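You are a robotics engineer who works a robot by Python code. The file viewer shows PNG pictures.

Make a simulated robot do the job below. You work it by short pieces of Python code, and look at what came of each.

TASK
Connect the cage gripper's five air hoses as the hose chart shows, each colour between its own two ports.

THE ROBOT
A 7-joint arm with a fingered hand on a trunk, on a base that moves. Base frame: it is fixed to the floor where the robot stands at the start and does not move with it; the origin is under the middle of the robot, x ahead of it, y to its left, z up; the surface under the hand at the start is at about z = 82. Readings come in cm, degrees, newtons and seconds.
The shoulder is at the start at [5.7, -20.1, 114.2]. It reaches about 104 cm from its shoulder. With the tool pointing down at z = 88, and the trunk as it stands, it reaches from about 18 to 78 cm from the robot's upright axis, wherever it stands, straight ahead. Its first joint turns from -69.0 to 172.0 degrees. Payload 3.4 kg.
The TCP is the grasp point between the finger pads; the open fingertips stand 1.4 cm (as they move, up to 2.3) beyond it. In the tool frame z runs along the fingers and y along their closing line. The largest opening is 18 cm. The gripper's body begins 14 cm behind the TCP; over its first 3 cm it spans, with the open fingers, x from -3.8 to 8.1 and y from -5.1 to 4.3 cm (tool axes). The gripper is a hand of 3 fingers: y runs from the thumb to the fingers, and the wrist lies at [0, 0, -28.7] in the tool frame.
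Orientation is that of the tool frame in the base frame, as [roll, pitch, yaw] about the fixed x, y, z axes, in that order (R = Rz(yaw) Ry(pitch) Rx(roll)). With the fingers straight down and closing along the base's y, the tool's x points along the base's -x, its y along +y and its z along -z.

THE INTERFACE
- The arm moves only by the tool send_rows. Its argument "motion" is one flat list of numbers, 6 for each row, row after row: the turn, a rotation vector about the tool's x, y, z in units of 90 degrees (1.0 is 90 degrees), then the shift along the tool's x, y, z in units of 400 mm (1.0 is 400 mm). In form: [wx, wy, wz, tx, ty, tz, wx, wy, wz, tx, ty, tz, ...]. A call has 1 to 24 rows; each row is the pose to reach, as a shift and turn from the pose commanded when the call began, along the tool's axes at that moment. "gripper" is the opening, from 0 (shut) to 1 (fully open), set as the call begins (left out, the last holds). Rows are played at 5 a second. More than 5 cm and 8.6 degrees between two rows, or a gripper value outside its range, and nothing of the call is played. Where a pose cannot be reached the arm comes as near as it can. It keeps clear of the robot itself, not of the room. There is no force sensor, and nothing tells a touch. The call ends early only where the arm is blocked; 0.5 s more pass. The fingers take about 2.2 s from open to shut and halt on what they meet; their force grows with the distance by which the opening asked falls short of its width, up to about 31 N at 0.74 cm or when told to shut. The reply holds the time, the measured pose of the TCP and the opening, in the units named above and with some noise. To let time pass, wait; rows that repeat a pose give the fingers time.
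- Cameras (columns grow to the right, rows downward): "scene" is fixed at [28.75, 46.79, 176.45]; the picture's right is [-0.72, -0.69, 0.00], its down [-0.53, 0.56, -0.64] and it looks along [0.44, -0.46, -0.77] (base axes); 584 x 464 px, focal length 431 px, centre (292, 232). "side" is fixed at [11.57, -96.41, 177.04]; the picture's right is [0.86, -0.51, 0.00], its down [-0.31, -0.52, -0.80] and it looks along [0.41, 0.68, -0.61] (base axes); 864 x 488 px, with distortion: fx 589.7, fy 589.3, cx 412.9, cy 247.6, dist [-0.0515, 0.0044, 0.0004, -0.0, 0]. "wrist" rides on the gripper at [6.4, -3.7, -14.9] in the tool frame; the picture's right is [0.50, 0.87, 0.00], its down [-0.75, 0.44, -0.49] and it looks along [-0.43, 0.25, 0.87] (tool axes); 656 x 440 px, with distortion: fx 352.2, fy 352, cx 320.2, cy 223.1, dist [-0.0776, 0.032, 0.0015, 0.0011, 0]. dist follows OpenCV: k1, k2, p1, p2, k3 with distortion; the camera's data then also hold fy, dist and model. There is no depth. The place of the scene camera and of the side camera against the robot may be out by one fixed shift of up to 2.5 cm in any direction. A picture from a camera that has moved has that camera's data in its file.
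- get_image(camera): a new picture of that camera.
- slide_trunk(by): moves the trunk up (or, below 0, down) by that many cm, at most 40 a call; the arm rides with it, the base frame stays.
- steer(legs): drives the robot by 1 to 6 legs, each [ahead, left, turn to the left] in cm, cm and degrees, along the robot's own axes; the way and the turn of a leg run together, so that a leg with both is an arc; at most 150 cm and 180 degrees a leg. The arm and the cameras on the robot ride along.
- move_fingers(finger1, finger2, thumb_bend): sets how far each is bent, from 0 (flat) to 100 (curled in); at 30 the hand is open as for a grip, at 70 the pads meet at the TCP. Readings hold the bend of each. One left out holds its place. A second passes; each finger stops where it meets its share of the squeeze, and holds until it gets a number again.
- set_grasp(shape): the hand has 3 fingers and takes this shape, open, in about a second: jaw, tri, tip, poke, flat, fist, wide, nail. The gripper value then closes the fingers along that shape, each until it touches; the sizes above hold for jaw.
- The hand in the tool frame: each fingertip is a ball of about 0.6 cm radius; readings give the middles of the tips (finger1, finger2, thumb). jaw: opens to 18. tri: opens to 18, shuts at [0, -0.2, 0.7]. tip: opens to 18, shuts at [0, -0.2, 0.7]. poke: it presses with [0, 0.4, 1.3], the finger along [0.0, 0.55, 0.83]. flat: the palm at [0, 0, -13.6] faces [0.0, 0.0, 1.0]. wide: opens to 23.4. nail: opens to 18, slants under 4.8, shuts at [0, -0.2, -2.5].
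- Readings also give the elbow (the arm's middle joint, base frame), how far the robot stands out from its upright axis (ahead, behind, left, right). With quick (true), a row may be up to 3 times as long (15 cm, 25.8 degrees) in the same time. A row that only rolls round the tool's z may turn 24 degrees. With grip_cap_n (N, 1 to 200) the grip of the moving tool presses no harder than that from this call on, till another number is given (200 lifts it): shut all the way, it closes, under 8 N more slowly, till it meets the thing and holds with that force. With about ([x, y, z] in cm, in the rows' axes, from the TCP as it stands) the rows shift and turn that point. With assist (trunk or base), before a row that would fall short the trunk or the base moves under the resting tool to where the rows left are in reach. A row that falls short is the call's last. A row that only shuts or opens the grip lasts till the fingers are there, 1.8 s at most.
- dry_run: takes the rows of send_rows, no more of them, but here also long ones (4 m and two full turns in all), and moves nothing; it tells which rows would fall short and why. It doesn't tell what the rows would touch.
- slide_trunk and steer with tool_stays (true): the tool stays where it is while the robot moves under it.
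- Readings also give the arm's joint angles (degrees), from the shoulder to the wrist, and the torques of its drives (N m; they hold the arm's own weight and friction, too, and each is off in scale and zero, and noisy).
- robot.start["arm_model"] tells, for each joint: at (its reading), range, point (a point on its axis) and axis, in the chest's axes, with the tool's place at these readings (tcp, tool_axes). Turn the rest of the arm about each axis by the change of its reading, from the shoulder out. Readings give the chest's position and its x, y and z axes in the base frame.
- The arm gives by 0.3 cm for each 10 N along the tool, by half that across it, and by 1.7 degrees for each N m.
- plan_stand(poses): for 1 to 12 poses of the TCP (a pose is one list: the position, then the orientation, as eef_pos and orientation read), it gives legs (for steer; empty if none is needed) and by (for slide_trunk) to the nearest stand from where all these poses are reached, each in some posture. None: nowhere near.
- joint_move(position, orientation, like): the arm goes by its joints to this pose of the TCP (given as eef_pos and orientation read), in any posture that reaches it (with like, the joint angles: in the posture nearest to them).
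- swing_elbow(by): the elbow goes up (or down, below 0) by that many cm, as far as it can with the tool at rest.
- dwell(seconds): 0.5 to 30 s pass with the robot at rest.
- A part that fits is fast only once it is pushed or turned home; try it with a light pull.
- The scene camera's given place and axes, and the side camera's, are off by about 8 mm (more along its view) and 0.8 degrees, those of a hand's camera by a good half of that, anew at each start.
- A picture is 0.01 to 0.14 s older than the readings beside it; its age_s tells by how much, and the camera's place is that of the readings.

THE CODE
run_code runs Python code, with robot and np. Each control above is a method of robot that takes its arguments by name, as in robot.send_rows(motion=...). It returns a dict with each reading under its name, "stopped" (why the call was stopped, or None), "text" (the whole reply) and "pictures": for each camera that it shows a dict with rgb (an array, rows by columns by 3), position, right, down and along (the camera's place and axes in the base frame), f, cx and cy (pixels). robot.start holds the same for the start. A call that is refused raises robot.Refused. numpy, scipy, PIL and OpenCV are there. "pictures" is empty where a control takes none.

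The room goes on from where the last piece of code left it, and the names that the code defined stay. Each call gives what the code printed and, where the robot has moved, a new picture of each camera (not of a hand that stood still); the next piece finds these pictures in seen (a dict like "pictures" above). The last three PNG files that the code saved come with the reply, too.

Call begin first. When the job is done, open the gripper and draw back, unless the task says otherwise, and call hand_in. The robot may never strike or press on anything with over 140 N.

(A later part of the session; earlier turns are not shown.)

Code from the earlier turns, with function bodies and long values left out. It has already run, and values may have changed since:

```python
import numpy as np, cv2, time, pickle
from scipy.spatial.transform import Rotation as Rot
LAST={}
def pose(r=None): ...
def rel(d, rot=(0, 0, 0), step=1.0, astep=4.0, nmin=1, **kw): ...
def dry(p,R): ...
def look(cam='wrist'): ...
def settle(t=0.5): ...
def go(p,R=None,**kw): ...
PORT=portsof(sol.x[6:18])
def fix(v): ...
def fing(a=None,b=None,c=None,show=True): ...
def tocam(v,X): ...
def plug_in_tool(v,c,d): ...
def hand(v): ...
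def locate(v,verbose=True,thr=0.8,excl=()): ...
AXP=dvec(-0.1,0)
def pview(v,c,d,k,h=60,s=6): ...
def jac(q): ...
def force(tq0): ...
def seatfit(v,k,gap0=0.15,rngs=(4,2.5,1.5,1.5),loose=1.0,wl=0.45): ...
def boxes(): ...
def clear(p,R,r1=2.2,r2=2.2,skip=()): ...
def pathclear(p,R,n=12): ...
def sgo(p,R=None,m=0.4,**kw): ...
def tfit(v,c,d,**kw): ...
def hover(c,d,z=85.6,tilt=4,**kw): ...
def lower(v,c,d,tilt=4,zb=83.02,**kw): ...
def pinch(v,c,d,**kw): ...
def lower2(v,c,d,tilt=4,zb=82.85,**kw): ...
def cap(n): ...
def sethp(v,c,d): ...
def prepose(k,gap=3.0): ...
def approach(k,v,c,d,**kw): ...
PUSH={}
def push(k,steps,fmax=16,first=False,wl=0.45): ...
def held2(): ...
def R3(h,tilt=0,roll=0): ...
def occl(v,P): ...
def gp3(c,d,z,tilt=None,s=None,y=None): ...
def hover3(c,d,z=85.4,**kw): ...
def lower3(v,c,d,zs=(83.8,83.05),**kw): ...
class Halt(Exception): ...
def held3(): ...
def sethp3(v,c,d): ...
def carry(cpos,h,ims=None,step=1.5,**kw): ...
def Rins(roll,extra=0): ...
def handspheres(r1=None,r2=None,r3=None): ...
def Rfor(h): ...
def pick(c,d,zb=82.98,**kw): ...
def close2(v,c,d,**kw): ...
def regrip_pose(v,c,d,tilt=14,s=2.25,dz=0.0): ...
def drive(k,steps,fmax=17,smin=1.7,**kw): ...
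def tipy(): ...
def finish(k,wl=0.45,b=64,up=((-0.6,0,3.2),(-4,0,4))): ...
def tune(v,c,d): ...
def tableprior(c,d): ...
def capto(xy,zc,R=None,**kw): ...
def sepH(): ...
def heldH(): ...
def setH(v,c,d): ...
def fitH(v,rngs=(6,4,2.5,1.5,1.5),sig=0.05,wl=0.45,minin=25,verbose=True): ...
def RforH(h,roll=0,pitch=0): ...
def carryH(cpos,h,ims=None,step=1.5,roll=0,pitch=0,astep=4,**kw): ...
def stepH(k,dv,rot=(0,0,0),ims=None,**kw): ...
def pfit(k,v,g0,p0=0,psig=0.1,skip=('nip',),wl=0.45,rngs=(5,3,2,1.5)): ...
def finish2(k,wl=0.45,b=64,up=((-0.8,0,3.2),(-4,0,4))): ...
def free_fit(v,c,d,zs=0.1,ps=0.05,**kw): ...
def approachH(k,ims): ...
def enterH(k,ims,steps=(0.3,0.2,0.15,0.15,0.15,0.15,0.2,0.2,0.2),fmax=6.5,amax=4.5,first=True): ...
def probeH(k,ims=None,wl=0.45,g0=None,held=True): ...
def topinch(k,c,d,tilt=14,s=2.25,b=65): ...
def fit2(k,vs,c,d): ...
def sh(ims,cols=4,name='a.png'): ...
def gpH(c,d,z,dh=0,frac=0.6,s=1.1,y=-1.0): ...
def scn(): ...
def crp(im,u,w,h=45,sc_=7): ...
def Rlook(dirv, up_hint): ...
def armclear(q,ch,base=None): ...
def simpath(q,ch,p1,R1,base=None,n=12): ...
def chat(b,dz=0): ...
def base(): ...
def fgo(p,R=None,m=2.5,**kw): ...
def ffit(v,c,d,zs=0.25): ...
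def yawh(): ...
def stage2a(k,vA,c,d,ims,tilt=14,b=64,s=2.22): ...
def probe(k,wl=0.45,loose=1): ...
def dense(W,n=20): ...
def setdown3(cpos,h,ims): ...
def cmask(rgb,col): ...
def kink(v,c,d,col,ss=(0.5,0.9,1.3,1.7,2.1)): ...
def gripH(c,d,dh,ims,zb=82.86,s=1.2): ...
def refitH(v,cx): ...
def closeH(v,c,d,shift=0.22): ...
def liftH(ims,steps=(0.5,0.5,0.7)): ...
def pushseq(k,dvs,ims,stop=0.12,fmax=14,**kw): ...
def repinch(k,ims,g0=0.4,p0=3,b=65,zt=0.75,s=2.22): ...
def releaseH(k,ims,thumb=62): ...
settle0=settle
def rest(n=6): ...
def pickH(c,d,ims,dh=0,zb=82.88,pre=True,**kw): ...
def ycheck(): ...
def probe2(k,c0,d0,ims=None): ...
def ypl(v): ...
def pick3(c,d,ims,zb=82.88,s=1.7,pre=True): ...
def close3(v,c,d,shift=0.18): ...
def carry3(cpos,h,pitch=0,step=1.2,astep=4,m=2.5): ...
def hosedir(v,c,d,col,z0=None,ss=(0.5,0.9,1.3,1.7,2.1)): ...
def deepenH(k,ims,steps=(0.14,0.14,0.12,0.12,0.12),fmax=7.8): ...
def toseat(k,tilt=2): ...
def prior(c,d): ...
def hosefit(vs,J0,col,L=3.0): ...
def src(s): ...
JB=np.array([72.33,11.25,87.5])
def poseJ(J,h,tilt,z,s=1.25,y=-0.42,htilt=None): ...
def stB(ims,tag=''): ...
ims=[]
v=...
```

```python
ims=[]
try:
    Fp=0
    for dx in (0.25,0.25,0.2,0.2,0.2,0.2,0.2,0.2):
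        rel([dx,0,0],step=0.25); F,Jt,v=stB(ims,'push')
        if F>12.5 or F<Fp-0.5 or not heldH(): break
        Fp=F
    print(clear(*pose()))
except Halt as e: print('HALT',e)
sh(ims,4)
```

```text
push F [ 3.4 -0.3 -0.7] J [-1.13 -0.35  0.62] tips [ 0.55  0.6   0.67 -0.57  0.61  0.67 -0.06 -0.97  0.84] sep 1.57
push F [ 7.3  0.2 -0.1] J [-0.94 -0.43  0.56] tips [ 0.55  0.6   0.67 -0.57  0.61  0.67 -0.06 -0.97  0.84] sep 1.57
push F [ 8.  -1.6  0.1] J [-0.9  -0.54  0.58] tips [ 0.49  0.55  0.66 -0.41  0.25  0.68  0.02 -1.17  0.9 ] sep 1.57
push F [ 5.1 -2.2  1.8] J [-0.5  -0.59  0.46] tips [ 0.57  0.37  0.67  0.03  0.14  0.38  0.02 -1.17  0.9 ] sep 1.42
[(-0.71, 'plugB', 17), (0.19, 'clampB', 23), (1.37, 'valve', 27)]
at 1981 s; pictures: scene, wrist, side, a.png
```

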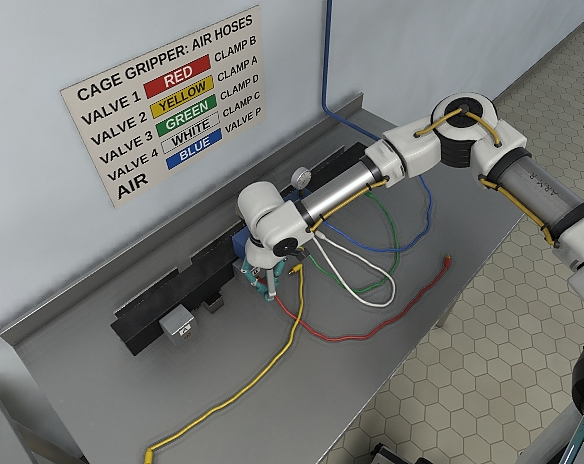

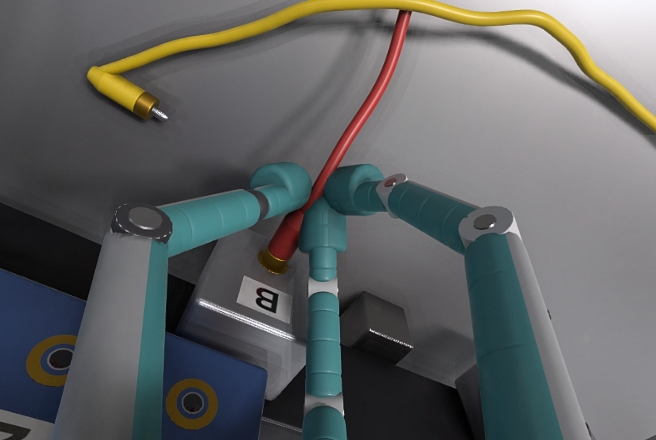

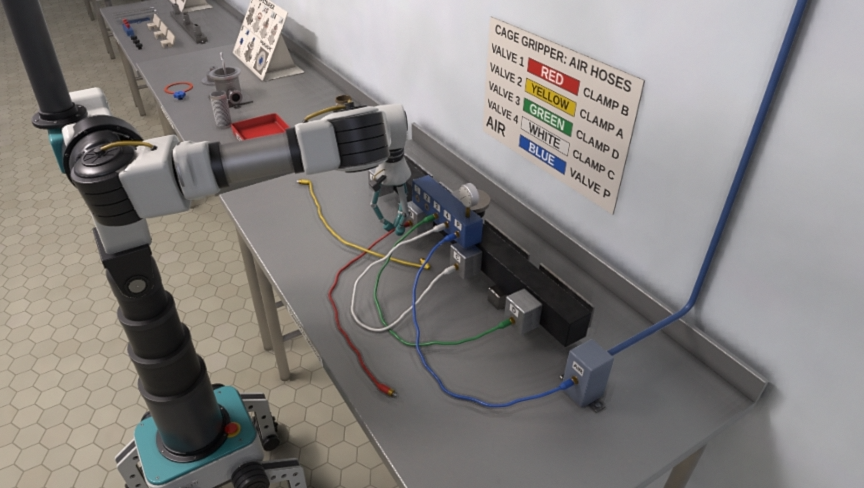

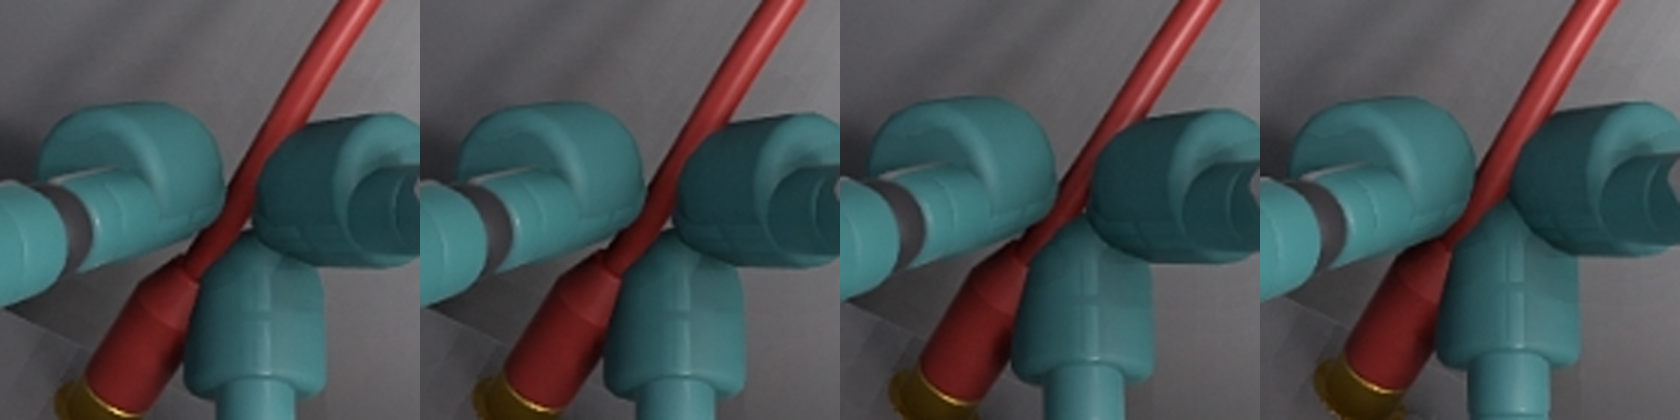

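```python
ims=[]
try:
    rel([-0.45,0,0],step=0.25); F,Jt,v=stB(ims,'back')
    rel([-0.3,0,0],step=0.25); F,Jt,v=stB(ims,'back')
    fing(71,68,73); F,Jt,v=stB(ims,'renumber')
except Halt as e: print('HALT',e)
sh(ims,4)
```

```text
back F [-0.9 -3.2  1.8] J [-0.69 -0.38  0.62] tips [ 0.64  0.41  0.69 -0.36  0.16  0.56  0.02 -1.1   0.84] sep 1.39
back F [-4.9 -1.9  0.6] J [-0.79 -0.32  0.62] tips [ 0.64  0.41  0.69 -0.24  0.13  0.45  0.02 -1.1   0.84] sep 1.37
(71, 68, 73) [[0.37, 0.46, 0.54], [-0.69, 0.47, 0.71], [-0.02, -0.79, 0.8]] [70.0, 69.0, 70.0] None
renumber F [-3.3 -1.3  1.1] J [-0.88 -0.33  0.57] tips [ 0.37  0.46  0.54 -0.69  0.47  0.71 -0.02 -0.79  0.8 ] sep 1.25
at 1986 s; pictures: scene, wrist, side, a.png
```

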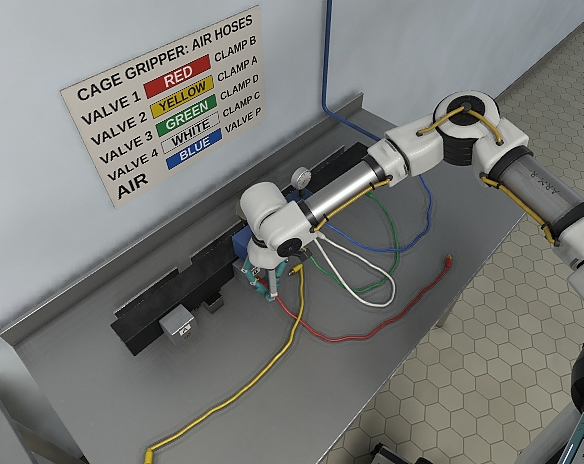

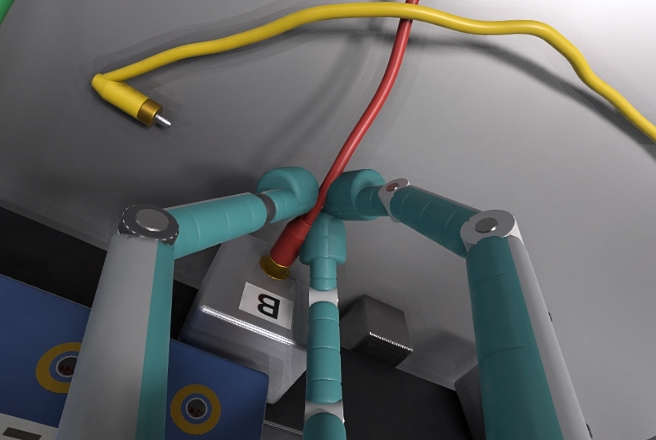

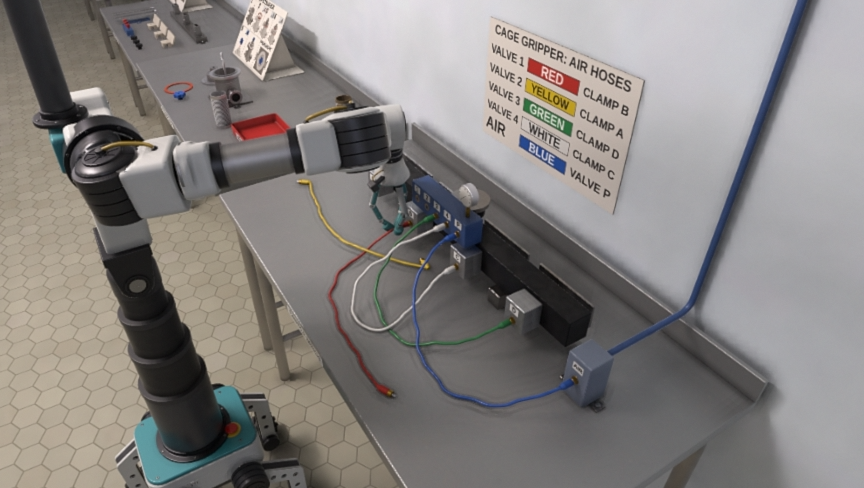

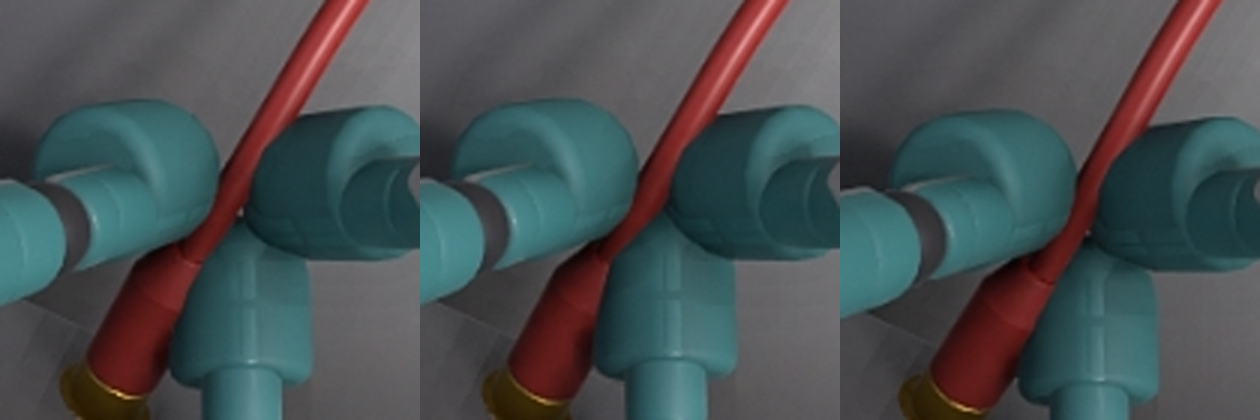

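```python
ims=[]
try:
    Fp=-9
    for dx in (0.35,0.2,0.15,0.15,0.15,0.15,0.15):
        if clear(pose()[0]+[dx,0,0],pose()[1],skip=('plugB',))[0][0]<0.0: print('near clamp'); break
        rel([dx,0,0],step=0.25); F,Jt,v=stB(ims,'push')
        if F>12.5 or F<Fp-0.5: break
        Fp=F
    print(clear(*pose()))
except Halt as e: print('HALT',e)
sh(ims,4)
```

```text
near clamp
[(-0.51, 'plugB', 17), (0.2, 'clampB', 22), (1.42, 'valve', 27)]
at 1986 s; pictures: none, as the robot has not moved
```

```python
def regripB(ims,z=0.95,s=1.25,nums=(71,68,73),tl_end=4):
    J=PORT['B']-AXP*3.6
    v=locate(fix(look()),verbose=False); t,Rh=hand(v); Jt=Rh.T@(J-t)
    fing(69,69,66,show=False); fing(69,69,62,show=False)
    p,R=poseJ(J,2,26,z,s=s,y=-0.8)
    rel(p-t,Rot.from_matrix(R@Rh.T).as_rotvec(degrees=True),step=0.3,astep=4); rest()
    for y in (-0.8,-0.5):
        v=locate(fix(look()),verbose=False); t,Rh=hand(v); p=J-Rh@np.array([-s,y,z]); rel(p-t,step=0.25); settle()
    PUSH['tq0']=np.array(LAST['joint torques']); stB(ims,'open')
    fing(*nums); F,Jt,v=stB(ims,'closed')
    for tl in (15,tl_end):
        t,Rh=hand(v); Rn=R3(0,tl); pn=J-Rn@Jt
        rel(pn-t,Rot.from_matrix(Rn@Rh.T).as_rotvec(degrees=True),step=0.25,astep=3); rest(); PUSH['tq0']=np.array(LAST['joint torques']); F,Jt2,v=stB(ims,'tilt %d'%tl)
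def pushB(ims,steps=(0.25,0.15,0.12,0.12,0.12,0.12,0.12,0.12)):
    Fp=-9
    for dx in steps:
        if clear(pose()[0]+[dx,0,0],pose()[1],skip=('plugB',))[0][0]<0.0: print('near clamp'); break
        rel([dx,0,0],step=0.25); F,Jt,v=stB(ims,'push')
        if F>12.5 or F<Fp-0.5: break
        Fp=F
ims=[]
try:
    regripB(ims); pushB(ims)
except Halt as e: print('HALT',e)
sh(ims,4)
```

```text
open F [ 0.3  0.3 -0.3] J [-1.25 -0.5   0.92] tips [ 0.65  0.39  0.64 -0.69  0.47  0.71  0.05 -2.4   0.77] sep 2.83
(71, 68, 73) [[0.36, 0.81, 0.77], [-0.91, 0.79, 0.72], [-0.01, -0.78, 0.74]] [70.0, 68.0, 70.0] None
closed F [ 0.5  1.9 -0.1] J [-1.29 -0.45  0.95] tips [ 0.36  0.81  0.77 -0.91  0.79  0.72 -0.01 -0.78  0.74] sep 1.58
tilt 15 F [-0.4 -0.2  0.1] J [-1.27 -0.52  0.93] tips [ 0.36  0.81  0.77 -0.91  0.79  0.72 -0.01 -0.78  0.74] sep 1.58
tilt 4 F [ 0.5 -0.3  0.4] J [-1.28 -0.46  0.94] tips [ 0.36  0.81  0.77 -1.11  0.64  0.56 -0.01 -0.78  0.74] sep 1.51
push F [3.1 0.1 1. ] J [-1.17 -0.45  1.02] tips [ 0.41  0.77  0.65 -1.1   0.58  0.6  -0.01 -0.73  0.81] sep 1.41
push F [ 5.8  1.1 -0.3] J [-1.12 -0.4   1.01] tips [ 0.54  0.75  0.67 -0.99  0.69  0.41 -0.01 -0.73  0.81] sep 1.45
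push F [ 6.1 -0.  -0.5] J [-1.04 -0.51  0.94] tips [ 0.51  0.79  0.69 -0.86  0.56  0.84  0.02 -0.95  0.88] sep 1.62
push F [ 7.5  0.3 -1.1] J [-1.03 -0.51  1.01] tips [ 0.51  0.79  0.69 -0.88  0.39  0.91  0.02 -0.95  0.88] sep 1.54
push F [ 9.   0.1 -0.6] J [-0.92 -0.55  0.92] tips [ 0.51  0.75  0.84 -1.06  0.55  0.78  0.1  -0.81  0.86] sep 1.46
push F [10.8 -0.  -0.7] J [-0.83 -0.55  0.82] tips [ 0.51  0.75  0.84 -0.95  0.35  0.94  0.02 -0.94  0.8 ] sep 1.49
push F [12.5  0.2 -0.6] J [-0.79 -0.57  0.86] tips [ 0.46  0.94  0.79 -0.93  0.5   0.98  0.06 -0.8   0.87] sep 1.52
at 2016 s; pictures: scene, wrist, side, a.png
```

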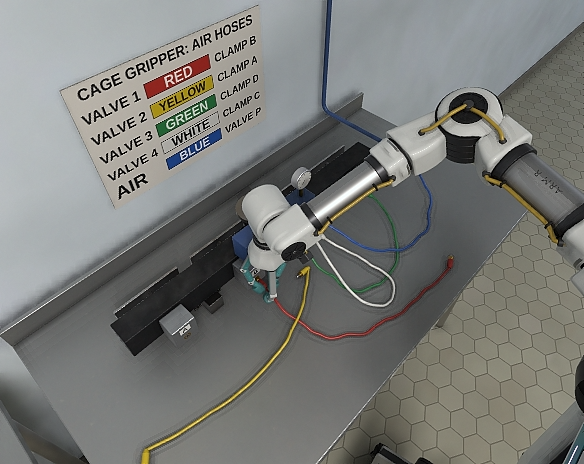

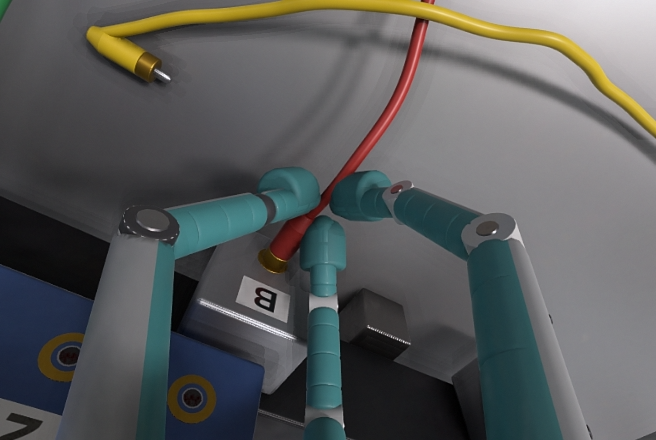

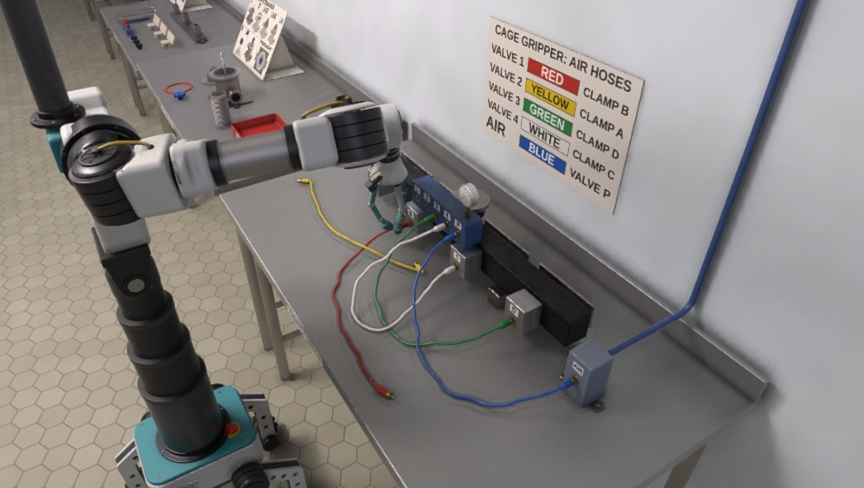

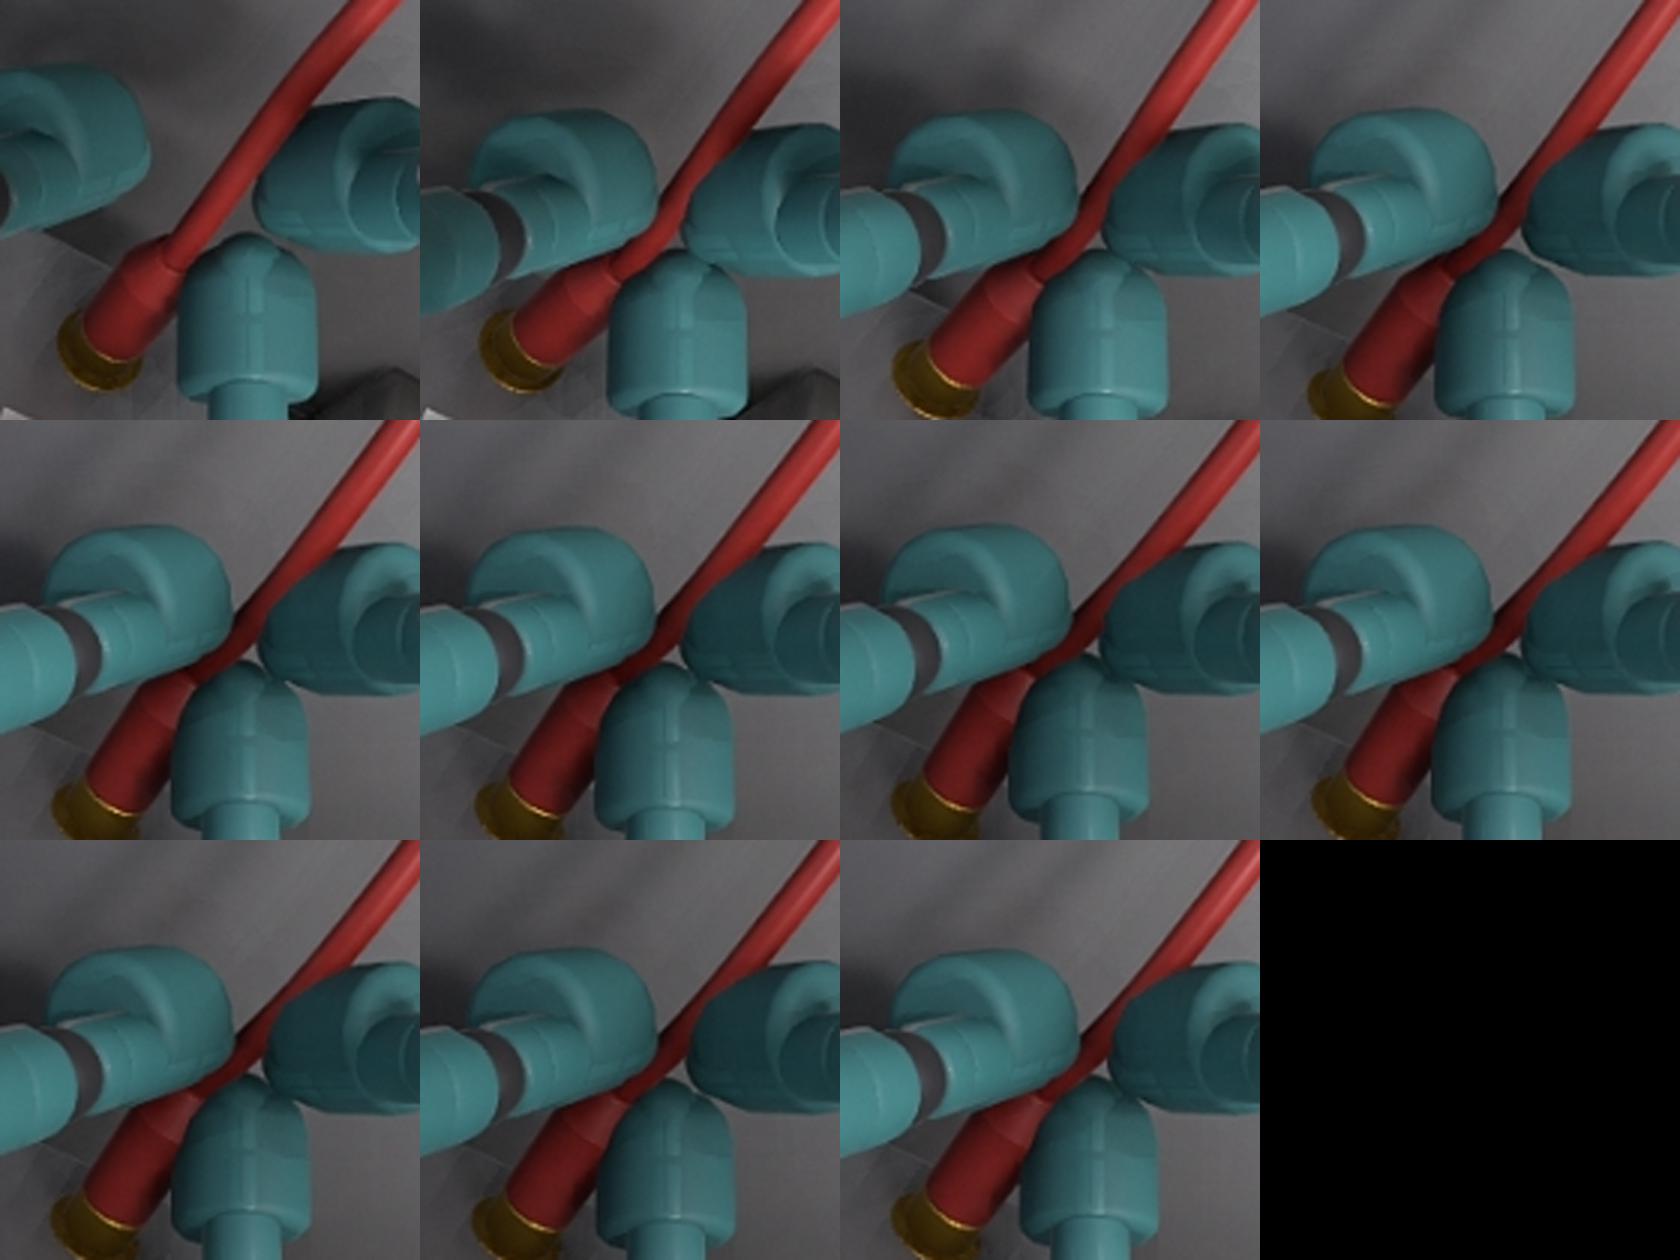

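```python
def backB(ims):
    for i in range(5):
        F=force(PUSH['tq0'])[0]
        if F<1.0: break
        rel([-min(0.4,max(0.08,F*0.05)),0,0],step=0.25); settle()
    stB(ims,'backed')
ims=[]
try:
    backB(ims); regripB(ims,nums=(71,71,71))
    rel([0.22,0,0],step=0.25); stB(ims,'pre')
    fing(71,68.5,73); stB(ims,'renum')
    pushB(ims,(0.12,)*9)
except Halt as e: print('HALT',e)
sh(ims,5)
```

```text
backed F [-0.2  0.3  0.4] J [-1.09 -0.46  0.92] tips [ 0.44  0.52  0.77 -0.9   0.55  0.71 -0.02 -0.33  0.53] sep 0.86
open F [ 0.1  0.2 -0.3] J [-1.26 -0.5   0.96] tips [ 0.81  0.39  0.84 -0.71  0.4   0.69  0.05 -2.43  0.69] sep 2.83
(71, 71, 71) [[0.59, 0.56, 0.69], [-0.4, 0.42, 0.63], [-0.05, -0.93, 0.84]] [70.0, 70.0, 69.0] None
closed F [ 0.7  1.7 -0.7] J [-1.23 -0.47  0.95] tips [ 0.59  0.56  0.69 -0.4   0.42  0.63 -0.05 -0.93  0.84] sep 1.42
tilt 15 F [-0.4 -0.   0.5] J [-1.25 -0.5   0.92] tips [ 0.47  0.54  0.67 -0.4   0.42  0.63 -0.05 -0.93  0.84] sep 1.41
tilt 4 F [ 0.1  0.  -0.2] J [-1.16 -0.55  0.94] tips [ 0.47  0.54  0.67 -0.39  0.3   0.57 -0.05 -0.93  0.84] sep 1.35
pre F [ 5.4 -0.1  0.2] J [-1.06 -0.5   0.99] tips [ 0.47  0.54  0.67 -0.37  0.41  0.62 -0.03 -0.94  0.81] sep 1.42
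(71, 68.5, 73) [[0.47, 0.54, 0.67], [-1.36, 0.33, 0.92], [0.04, -0.32, 0.55]] [70.0, 66.0, 72.0] None
renum F [ 2.3 -0.4  0.1] J [-0.83 -0.51  0.96] tips [ 0.47  0.54  0.67 -0.94  0.65  0.68  0.04 -0.32  0.55] sep 0.92
push F [ 3.9 -0.5 -0.3] J [-0.79 -0.5   0.92] tips [ 0.47  0.54  0.67 -0.94  0.65  0.68 -0.07 -0.24  0.51] sep 0.83
push F [ 3.7 -0.9 -0.3] J [-0.6  -0.55  0.86] tips [ 0.47  0.54  0.67 -0.94  0.65  0.68 -0.07 -0.24  0.51] sep 0.83
near clamp
at 2042 s; pictures: scene, wrist, side
```

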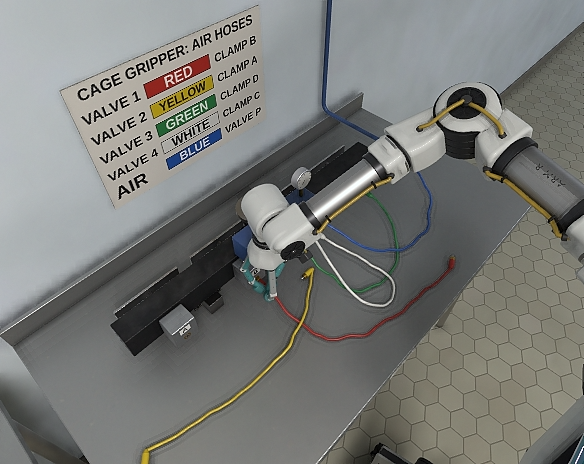

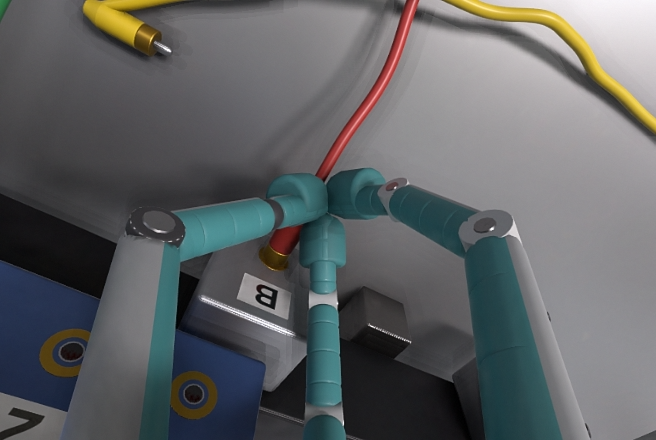

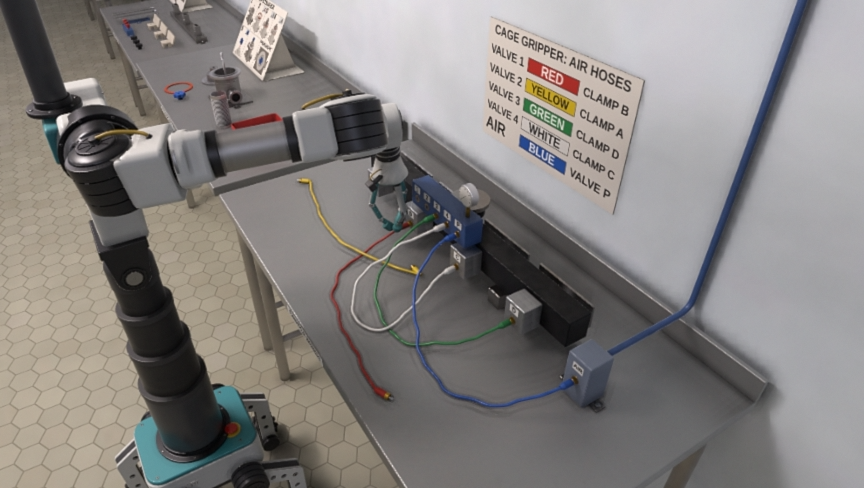

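```python
def regripB(ims,z=0.95,s=1.25,nums=(71,68,73),tl_end=4,yj=-0.4):
    J=PORT['B']-AXP*3.6
    fing(69,69,66,show=False); fing(68,68,61,show=False)
    v=locate(fix(look()),verbose=False); t,Rh=hand(v)
    p,R=poseJ(J,2,26,z,s=s,y=-0.8)
    rel(p-t,Rot.from_matrix(R@Rh.T).as_rotvec(degrees=True),step=0.3,astep=4); rest()
    fing(min(nums[0],69),min(nums[1],69),62,show=False)
    for y in (-0.7,yj):
        v=locate(fix(look()),verbose=False); t,Rh=hand(v); p=J-Rh@np.array([-s,y,z]); rel(p-t,step=0.25); settle()
    PUSH['tq0']=np.array(LAST['joint torques']); stB([],'open')
    fing(*nums,show=False); F,Jt,v=stB(ims,'closed')
    for tl in (15,tl_end):
        t,Rh=hand(v); Rn=R3(0,tl); pn=J-Rn@Jt
        rel(pn-t,Rot.from_matrix(Rn@Rh.T).as_rotvec(degrees=True),step=0.25,astep=3); rest(); PUSH['tq0']=np.array(LAST['joint torques']); F,Jt2,v=stB(ims if tl==tl_end else [],'tilt %d'%tl)
def pushB(ims,steps=(0.2,0.15,0.12,0.12,0.12,0.12,0.12,0.12)):
    Fp=-9
    for dx in steps:
        if clear(pose()[0]+[dx,0,0],pose()[1],skip=('plugB',))[0][0]<0.0: print('near clamp'); break
        rel([dx,0,0],step=0.25); F,Jt,v=stB(ims,'push')
        if F>12.5 or F<Fp-0.5 or sepH()<1.1: break
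        Fp=F
ims=[]
try:
    backB([]); regripB(ims,nums=(70,68.5,72),yj=-0.3); pushB(ims)
except Halt as e: print('HALT',e)
sh(ims,4)
```

```text
backed F [ 2.7 -0.3 -0.4] J [-1.43 -0.47  0.95] tips [ 0.47  0.54  0.67 -0.94  0.65  0.68  0.01 -0.21  0.59] sep 0.80
open F [ 0.1  0.1 -0.2] J [-1.27 -0.31  0.99] tips [ 0.77  0.49  0.72 -0.89  0.59  0.7  -0.03 -2.46  0.78] sep 3.00
closed F [ 2.4  1.7 -0.2] J [-1.27 -0.28  0.95] tips [ 0.69  0.7   0.77 -0.89  0.57  0.71  0.   -0.83  0.74] sep 1.46
tilt 15 F [ 0.5  0.8 -0.8] J [-1.19 -0.34  0.98] tips [ 0.69  0.7   0.77 -1.05  0.5   0.67 -0.05 -0.81  0.76] sep 1.41
tilt 4 F [ 0.1 -0.  -0.1] J [-1.17 -0.28  0.92] tips [ 0.61  0.57  0.84 -0.95  0.66  0.76  0.03 -0.27  0.57] sep 0.89
push F [ 2.3 -0.5 -0.3] J [-1.08 -0.27  0.91] tips [ 0.61  0.57  0.84 -1.    0.53  0.77  0.03 -0.27  0.57] sep 0.82
at 2064 s; pictures: scene, wrist, side, a.png
```

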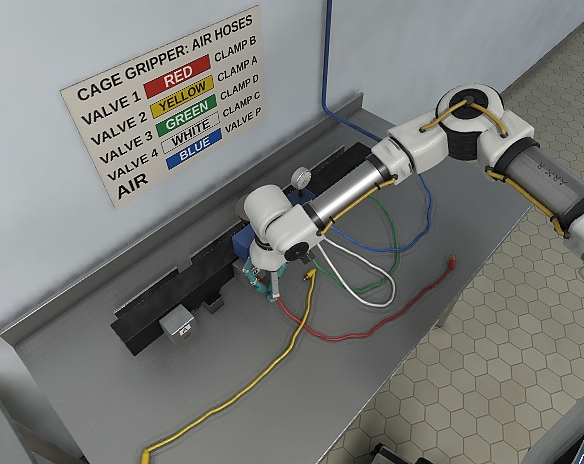

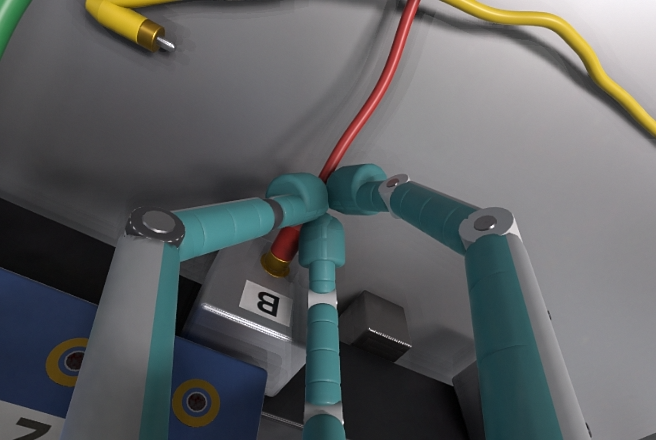

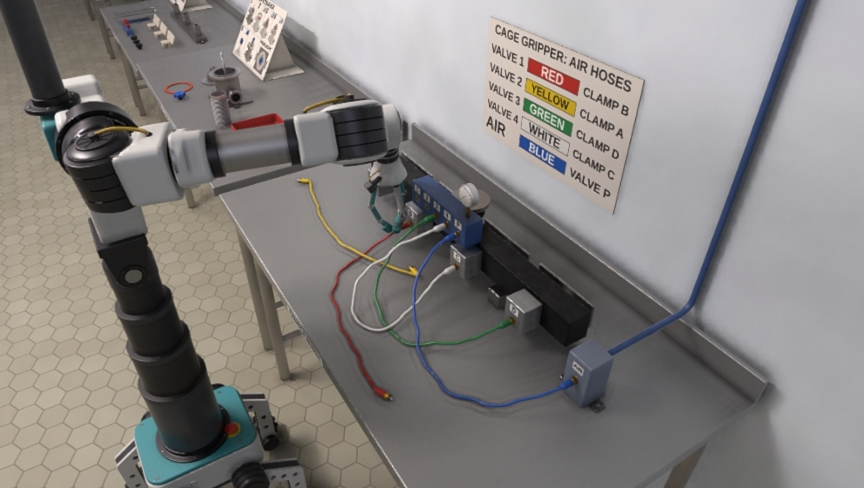

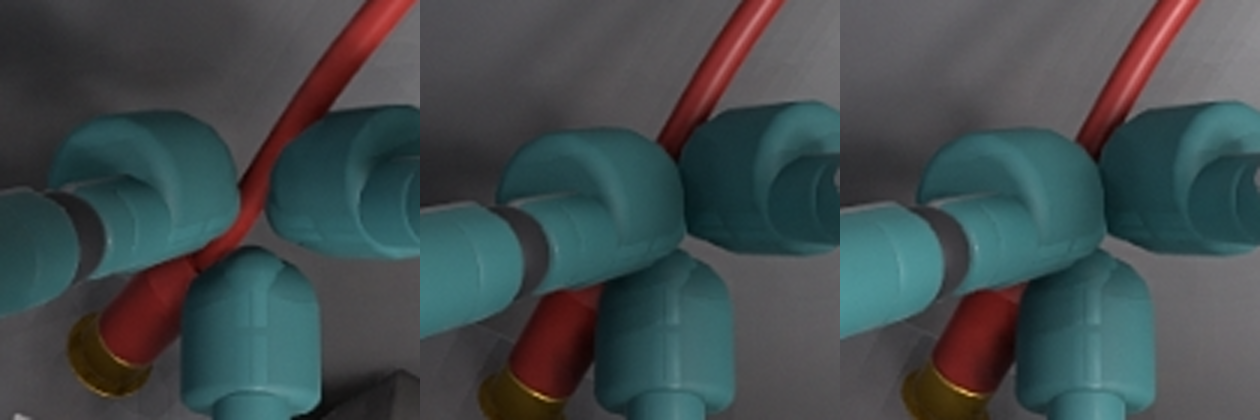

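```python
ims=[]
try:
    rel([-0.3,0,0],step=0.3); regripB(ims,z=0.76,nums=(71,68.5,72),yj=-0.35); pushB(ims)
except Halt as e: print('HALT',e)
sh(ims,4)
```

```text
open F [ 0.3  0.2 -0.3] J [-1.16 -0.39  0.69] tips [ 0.83  0.47  0.81 -0.85  0.58  0.82 -0.04 -2.5   0.76] sep 3.02
closed F [ 0.6 -0.2  0.4] J [-1.18 -0.42  0.7 ] tips [ 0.47  0.64  0.72 -1.02  0.56  0.74  0.04 -0.84  0.82] sep 1.44
tilt 15 F [-0.3 -0.1  0. ] J [-1.22 -0.41  0.69] tips [ 0.47  0.64  0.72 -0.91  0.53  0.65  0.04 -0.84  0.82] sep 1.42
tilt 4 F [ 0.3 -0.4 -0.1] J [-1.17 -0.39  0.73] tips [ 0.47  0.64  0.72 -1.2   0.72  0.69  0.04 -0.84  0.82] sep 1.52
push F [ 3.6 -1.1 -0.1] J [-1.04 -0.45  0.72] tips [ 0.47  0.64  0.72 -1.13  0.47  0.71  0.04 -0.84  0.82] sep 1.40
push F [ 6.5 -0.7 -0.3] J [-1.03 -0.4   0.65] tips [ 0.47  0.64  0.72 -1.    0.69  0.87  0.04 -0.84  0.82] sep 1.50
push F [ 7.3 -0.3  0.3] J [-0.97 -0.36  0.65] tips [ 0.47  0.64  0.72 -1.19  0.78  0.58  0.06 -0.88  0.77] sep 1.59
push F [ 8.7 -0.9 -0.8] J [-0.88 -0.41  0.67] tips [ 0.47  0.64  0.72 -1.24  0.6   0.62  0.06 -0.88  0.77] sep 1.50
push F [10.3 -1.1 -1.5] J [-0.85 -0.43  0.62] tips [ 0.47  0.64  0.72 -0.89  0.48  1.02 -0.04 -1.02  0.82] sep 1.58
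push F [11.8 -1.2 -1.7] J [-0.84 -0.41  0.63] tips [ 0.47  0.64  0.72 -0.75  0.49  1.12 -0.04 -1.01  0.77] sep 1.57
push F [13.6 -0.2 -0.5] J [-0.8  -0.37  0.5 ] tips [ 0.44  0.61  0.73 -1.03  0.61  0.8  -0.03 -0.88  0.8 ] sep 1.49
at 2091 s; pictures: scene, wrist, side, a.png
```

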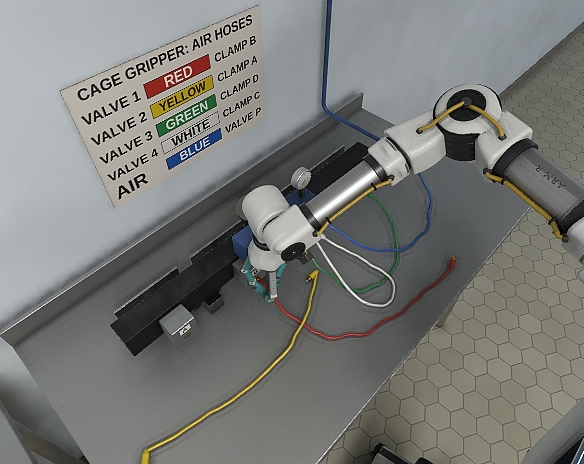

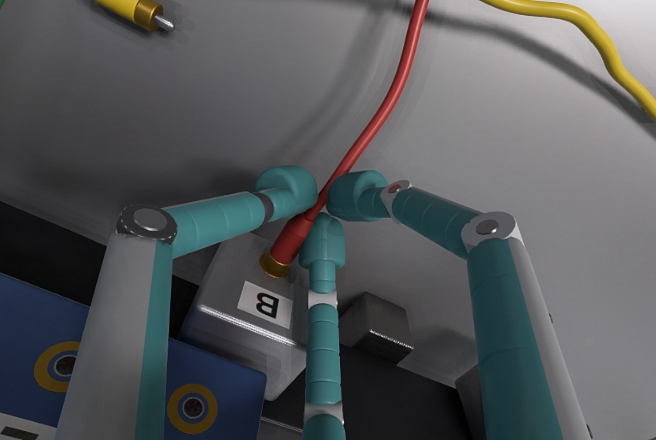

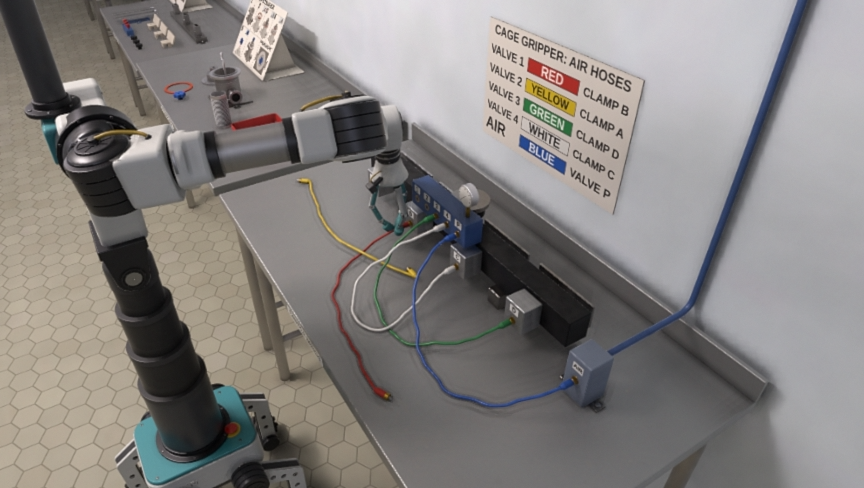

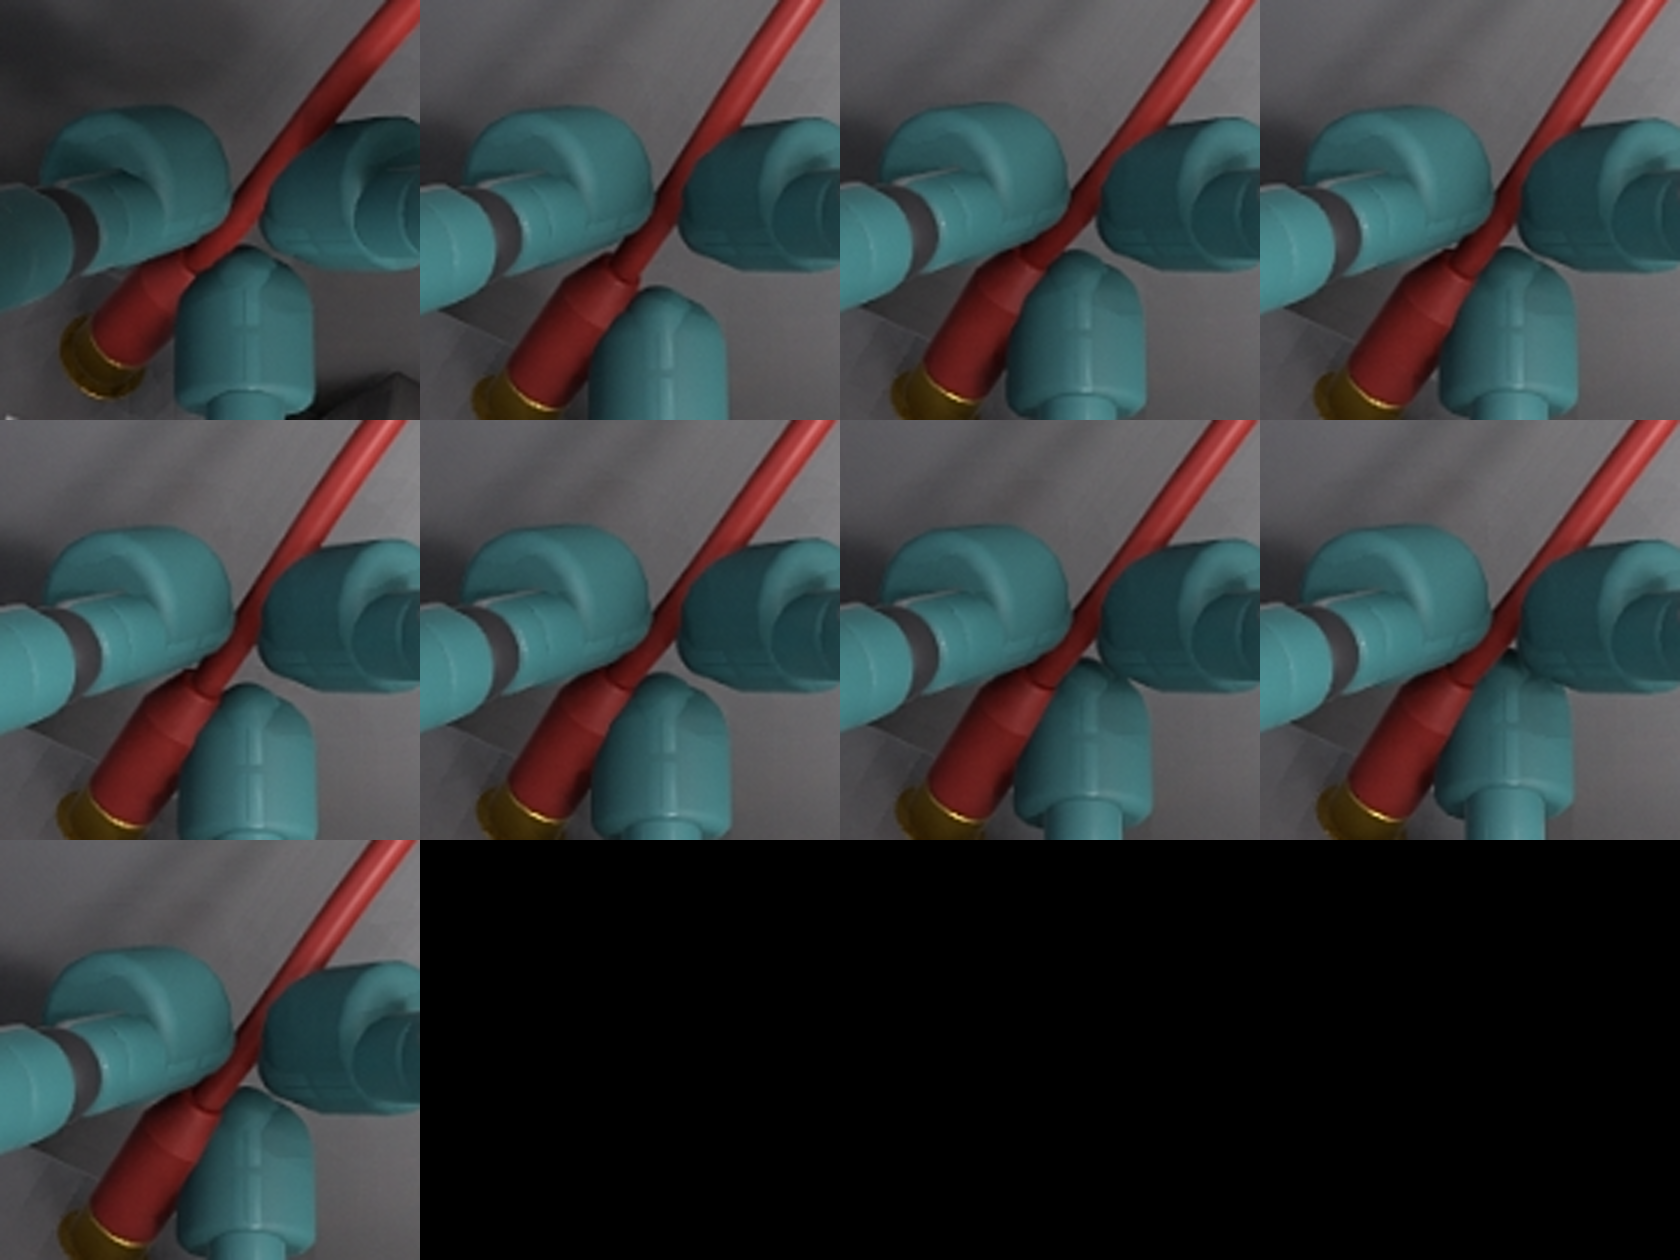

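```python
def chatter(n=6):
    T=[]
    for i in range(n): settle0(); T.append(np.ravel(LAST['fingertips']))
    print('   chatter sd',np.round(np.std(T,0),2))
ims=[]
try:
    backB([]); chatter(); regripB(ims,z=0.8,nums=(71,69.5,72),yj=-0.4); chatter(); pushB(ims); chatter(4)
except Halt as e: print('HALT',e)
sh(ims,4)
```

```text
backed F [ 0.4 -0.6  0.7] J [-1.06 -0.32  0.63] tips [ 0.54  0.69  0.7  -1.35  0.82  0.55 -0.03 -0.88  0.8 ] sep 1.63
   chatter sd [0.02 0.03 0.01 0.19 0.16 0.21 0.03 0.06 0.03]
open F [-0.2  0.1  0.3] J [-1.4  -0.39  0.89] tips [ 0.79  0.38  0.66 -0.82  0.44  0.62 -0.02 -2.45  0.72] sep 2.86
closed F [0.5 1.  0.4] J [-1.42 -0.36  0.89] tips [ 0.48  0.63  0.7  -0.82  0.74  0.73 -0.01 -0.94  0.79] sep 1.62
tilt 15 F [ 0.1 -0.1 -0.1] J [-1.28 -0.39  0.89] tips [ 0.48  0.63  0.7  -0.82  0.74  0.73 -0.01 -0.94  0.79] sep 1.62
tilt 4 F [-0.3 -0.1  0.2] J [-1.38 -0.35  0.85] tips [ 0.5   0.63  0.76 -0.82  0.74  0.73 -0.01 -0.94  0.79] sep 1.62
   chatter sd [0. 0. 0. 0. 0. 0. 0. 0. 0.]
push F [ 2.9 -0.1  0.9] J [-1.26 -0.4   0.87] tips [ 0.5   0.63  0.76 -0.82  0.74  0.73 -0.01 -0.94  0.79] sep 1.62
push F [ 5.9 -0.5  1.3] J [-1.18 -0.45  0.87] tips [ 0.5   0.63  0.76 -0.82  0.74  0.73 -0.01 -0.94  0.79] sep 1.62
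push F [ 8.5 -0.6  0. ] J [-1.07 -0.47  0.79] tips [ 0.5   0.63  0.76 -0.77  0.58  0.72 -0.01 -0.94  0.79] sep 1.54
push F [ 9.8 -1.   0.9] J [-1.1  -0.47  0.87] tips [ 0.5   0.63  0.76 -0.65  0.36  0.85  0.04 -0.97  0.79] sep 1.46
push F [10.3 -1.   0.1] J [-1.09 -0.45  0.87] tips [ 0.5   0.63  0.76 -0.7   0.45  0.77 -0.02 -0.97  0.82] sep 1.51
push F [ 7.6 -0.5 -2. ] J [-0.72 -0.41  0.85] tips [ 0.57  0.37  0.78 -0.3   0.32  0.92 -0.02 -1.06  0.8 ] sep 1.41
   chatter sd [0.04 0.07 0.04 0.14 0.12 0.23 0.03 0.12 0.05]
at 2130 s; pictures: scene, wrist, side, a.png
```

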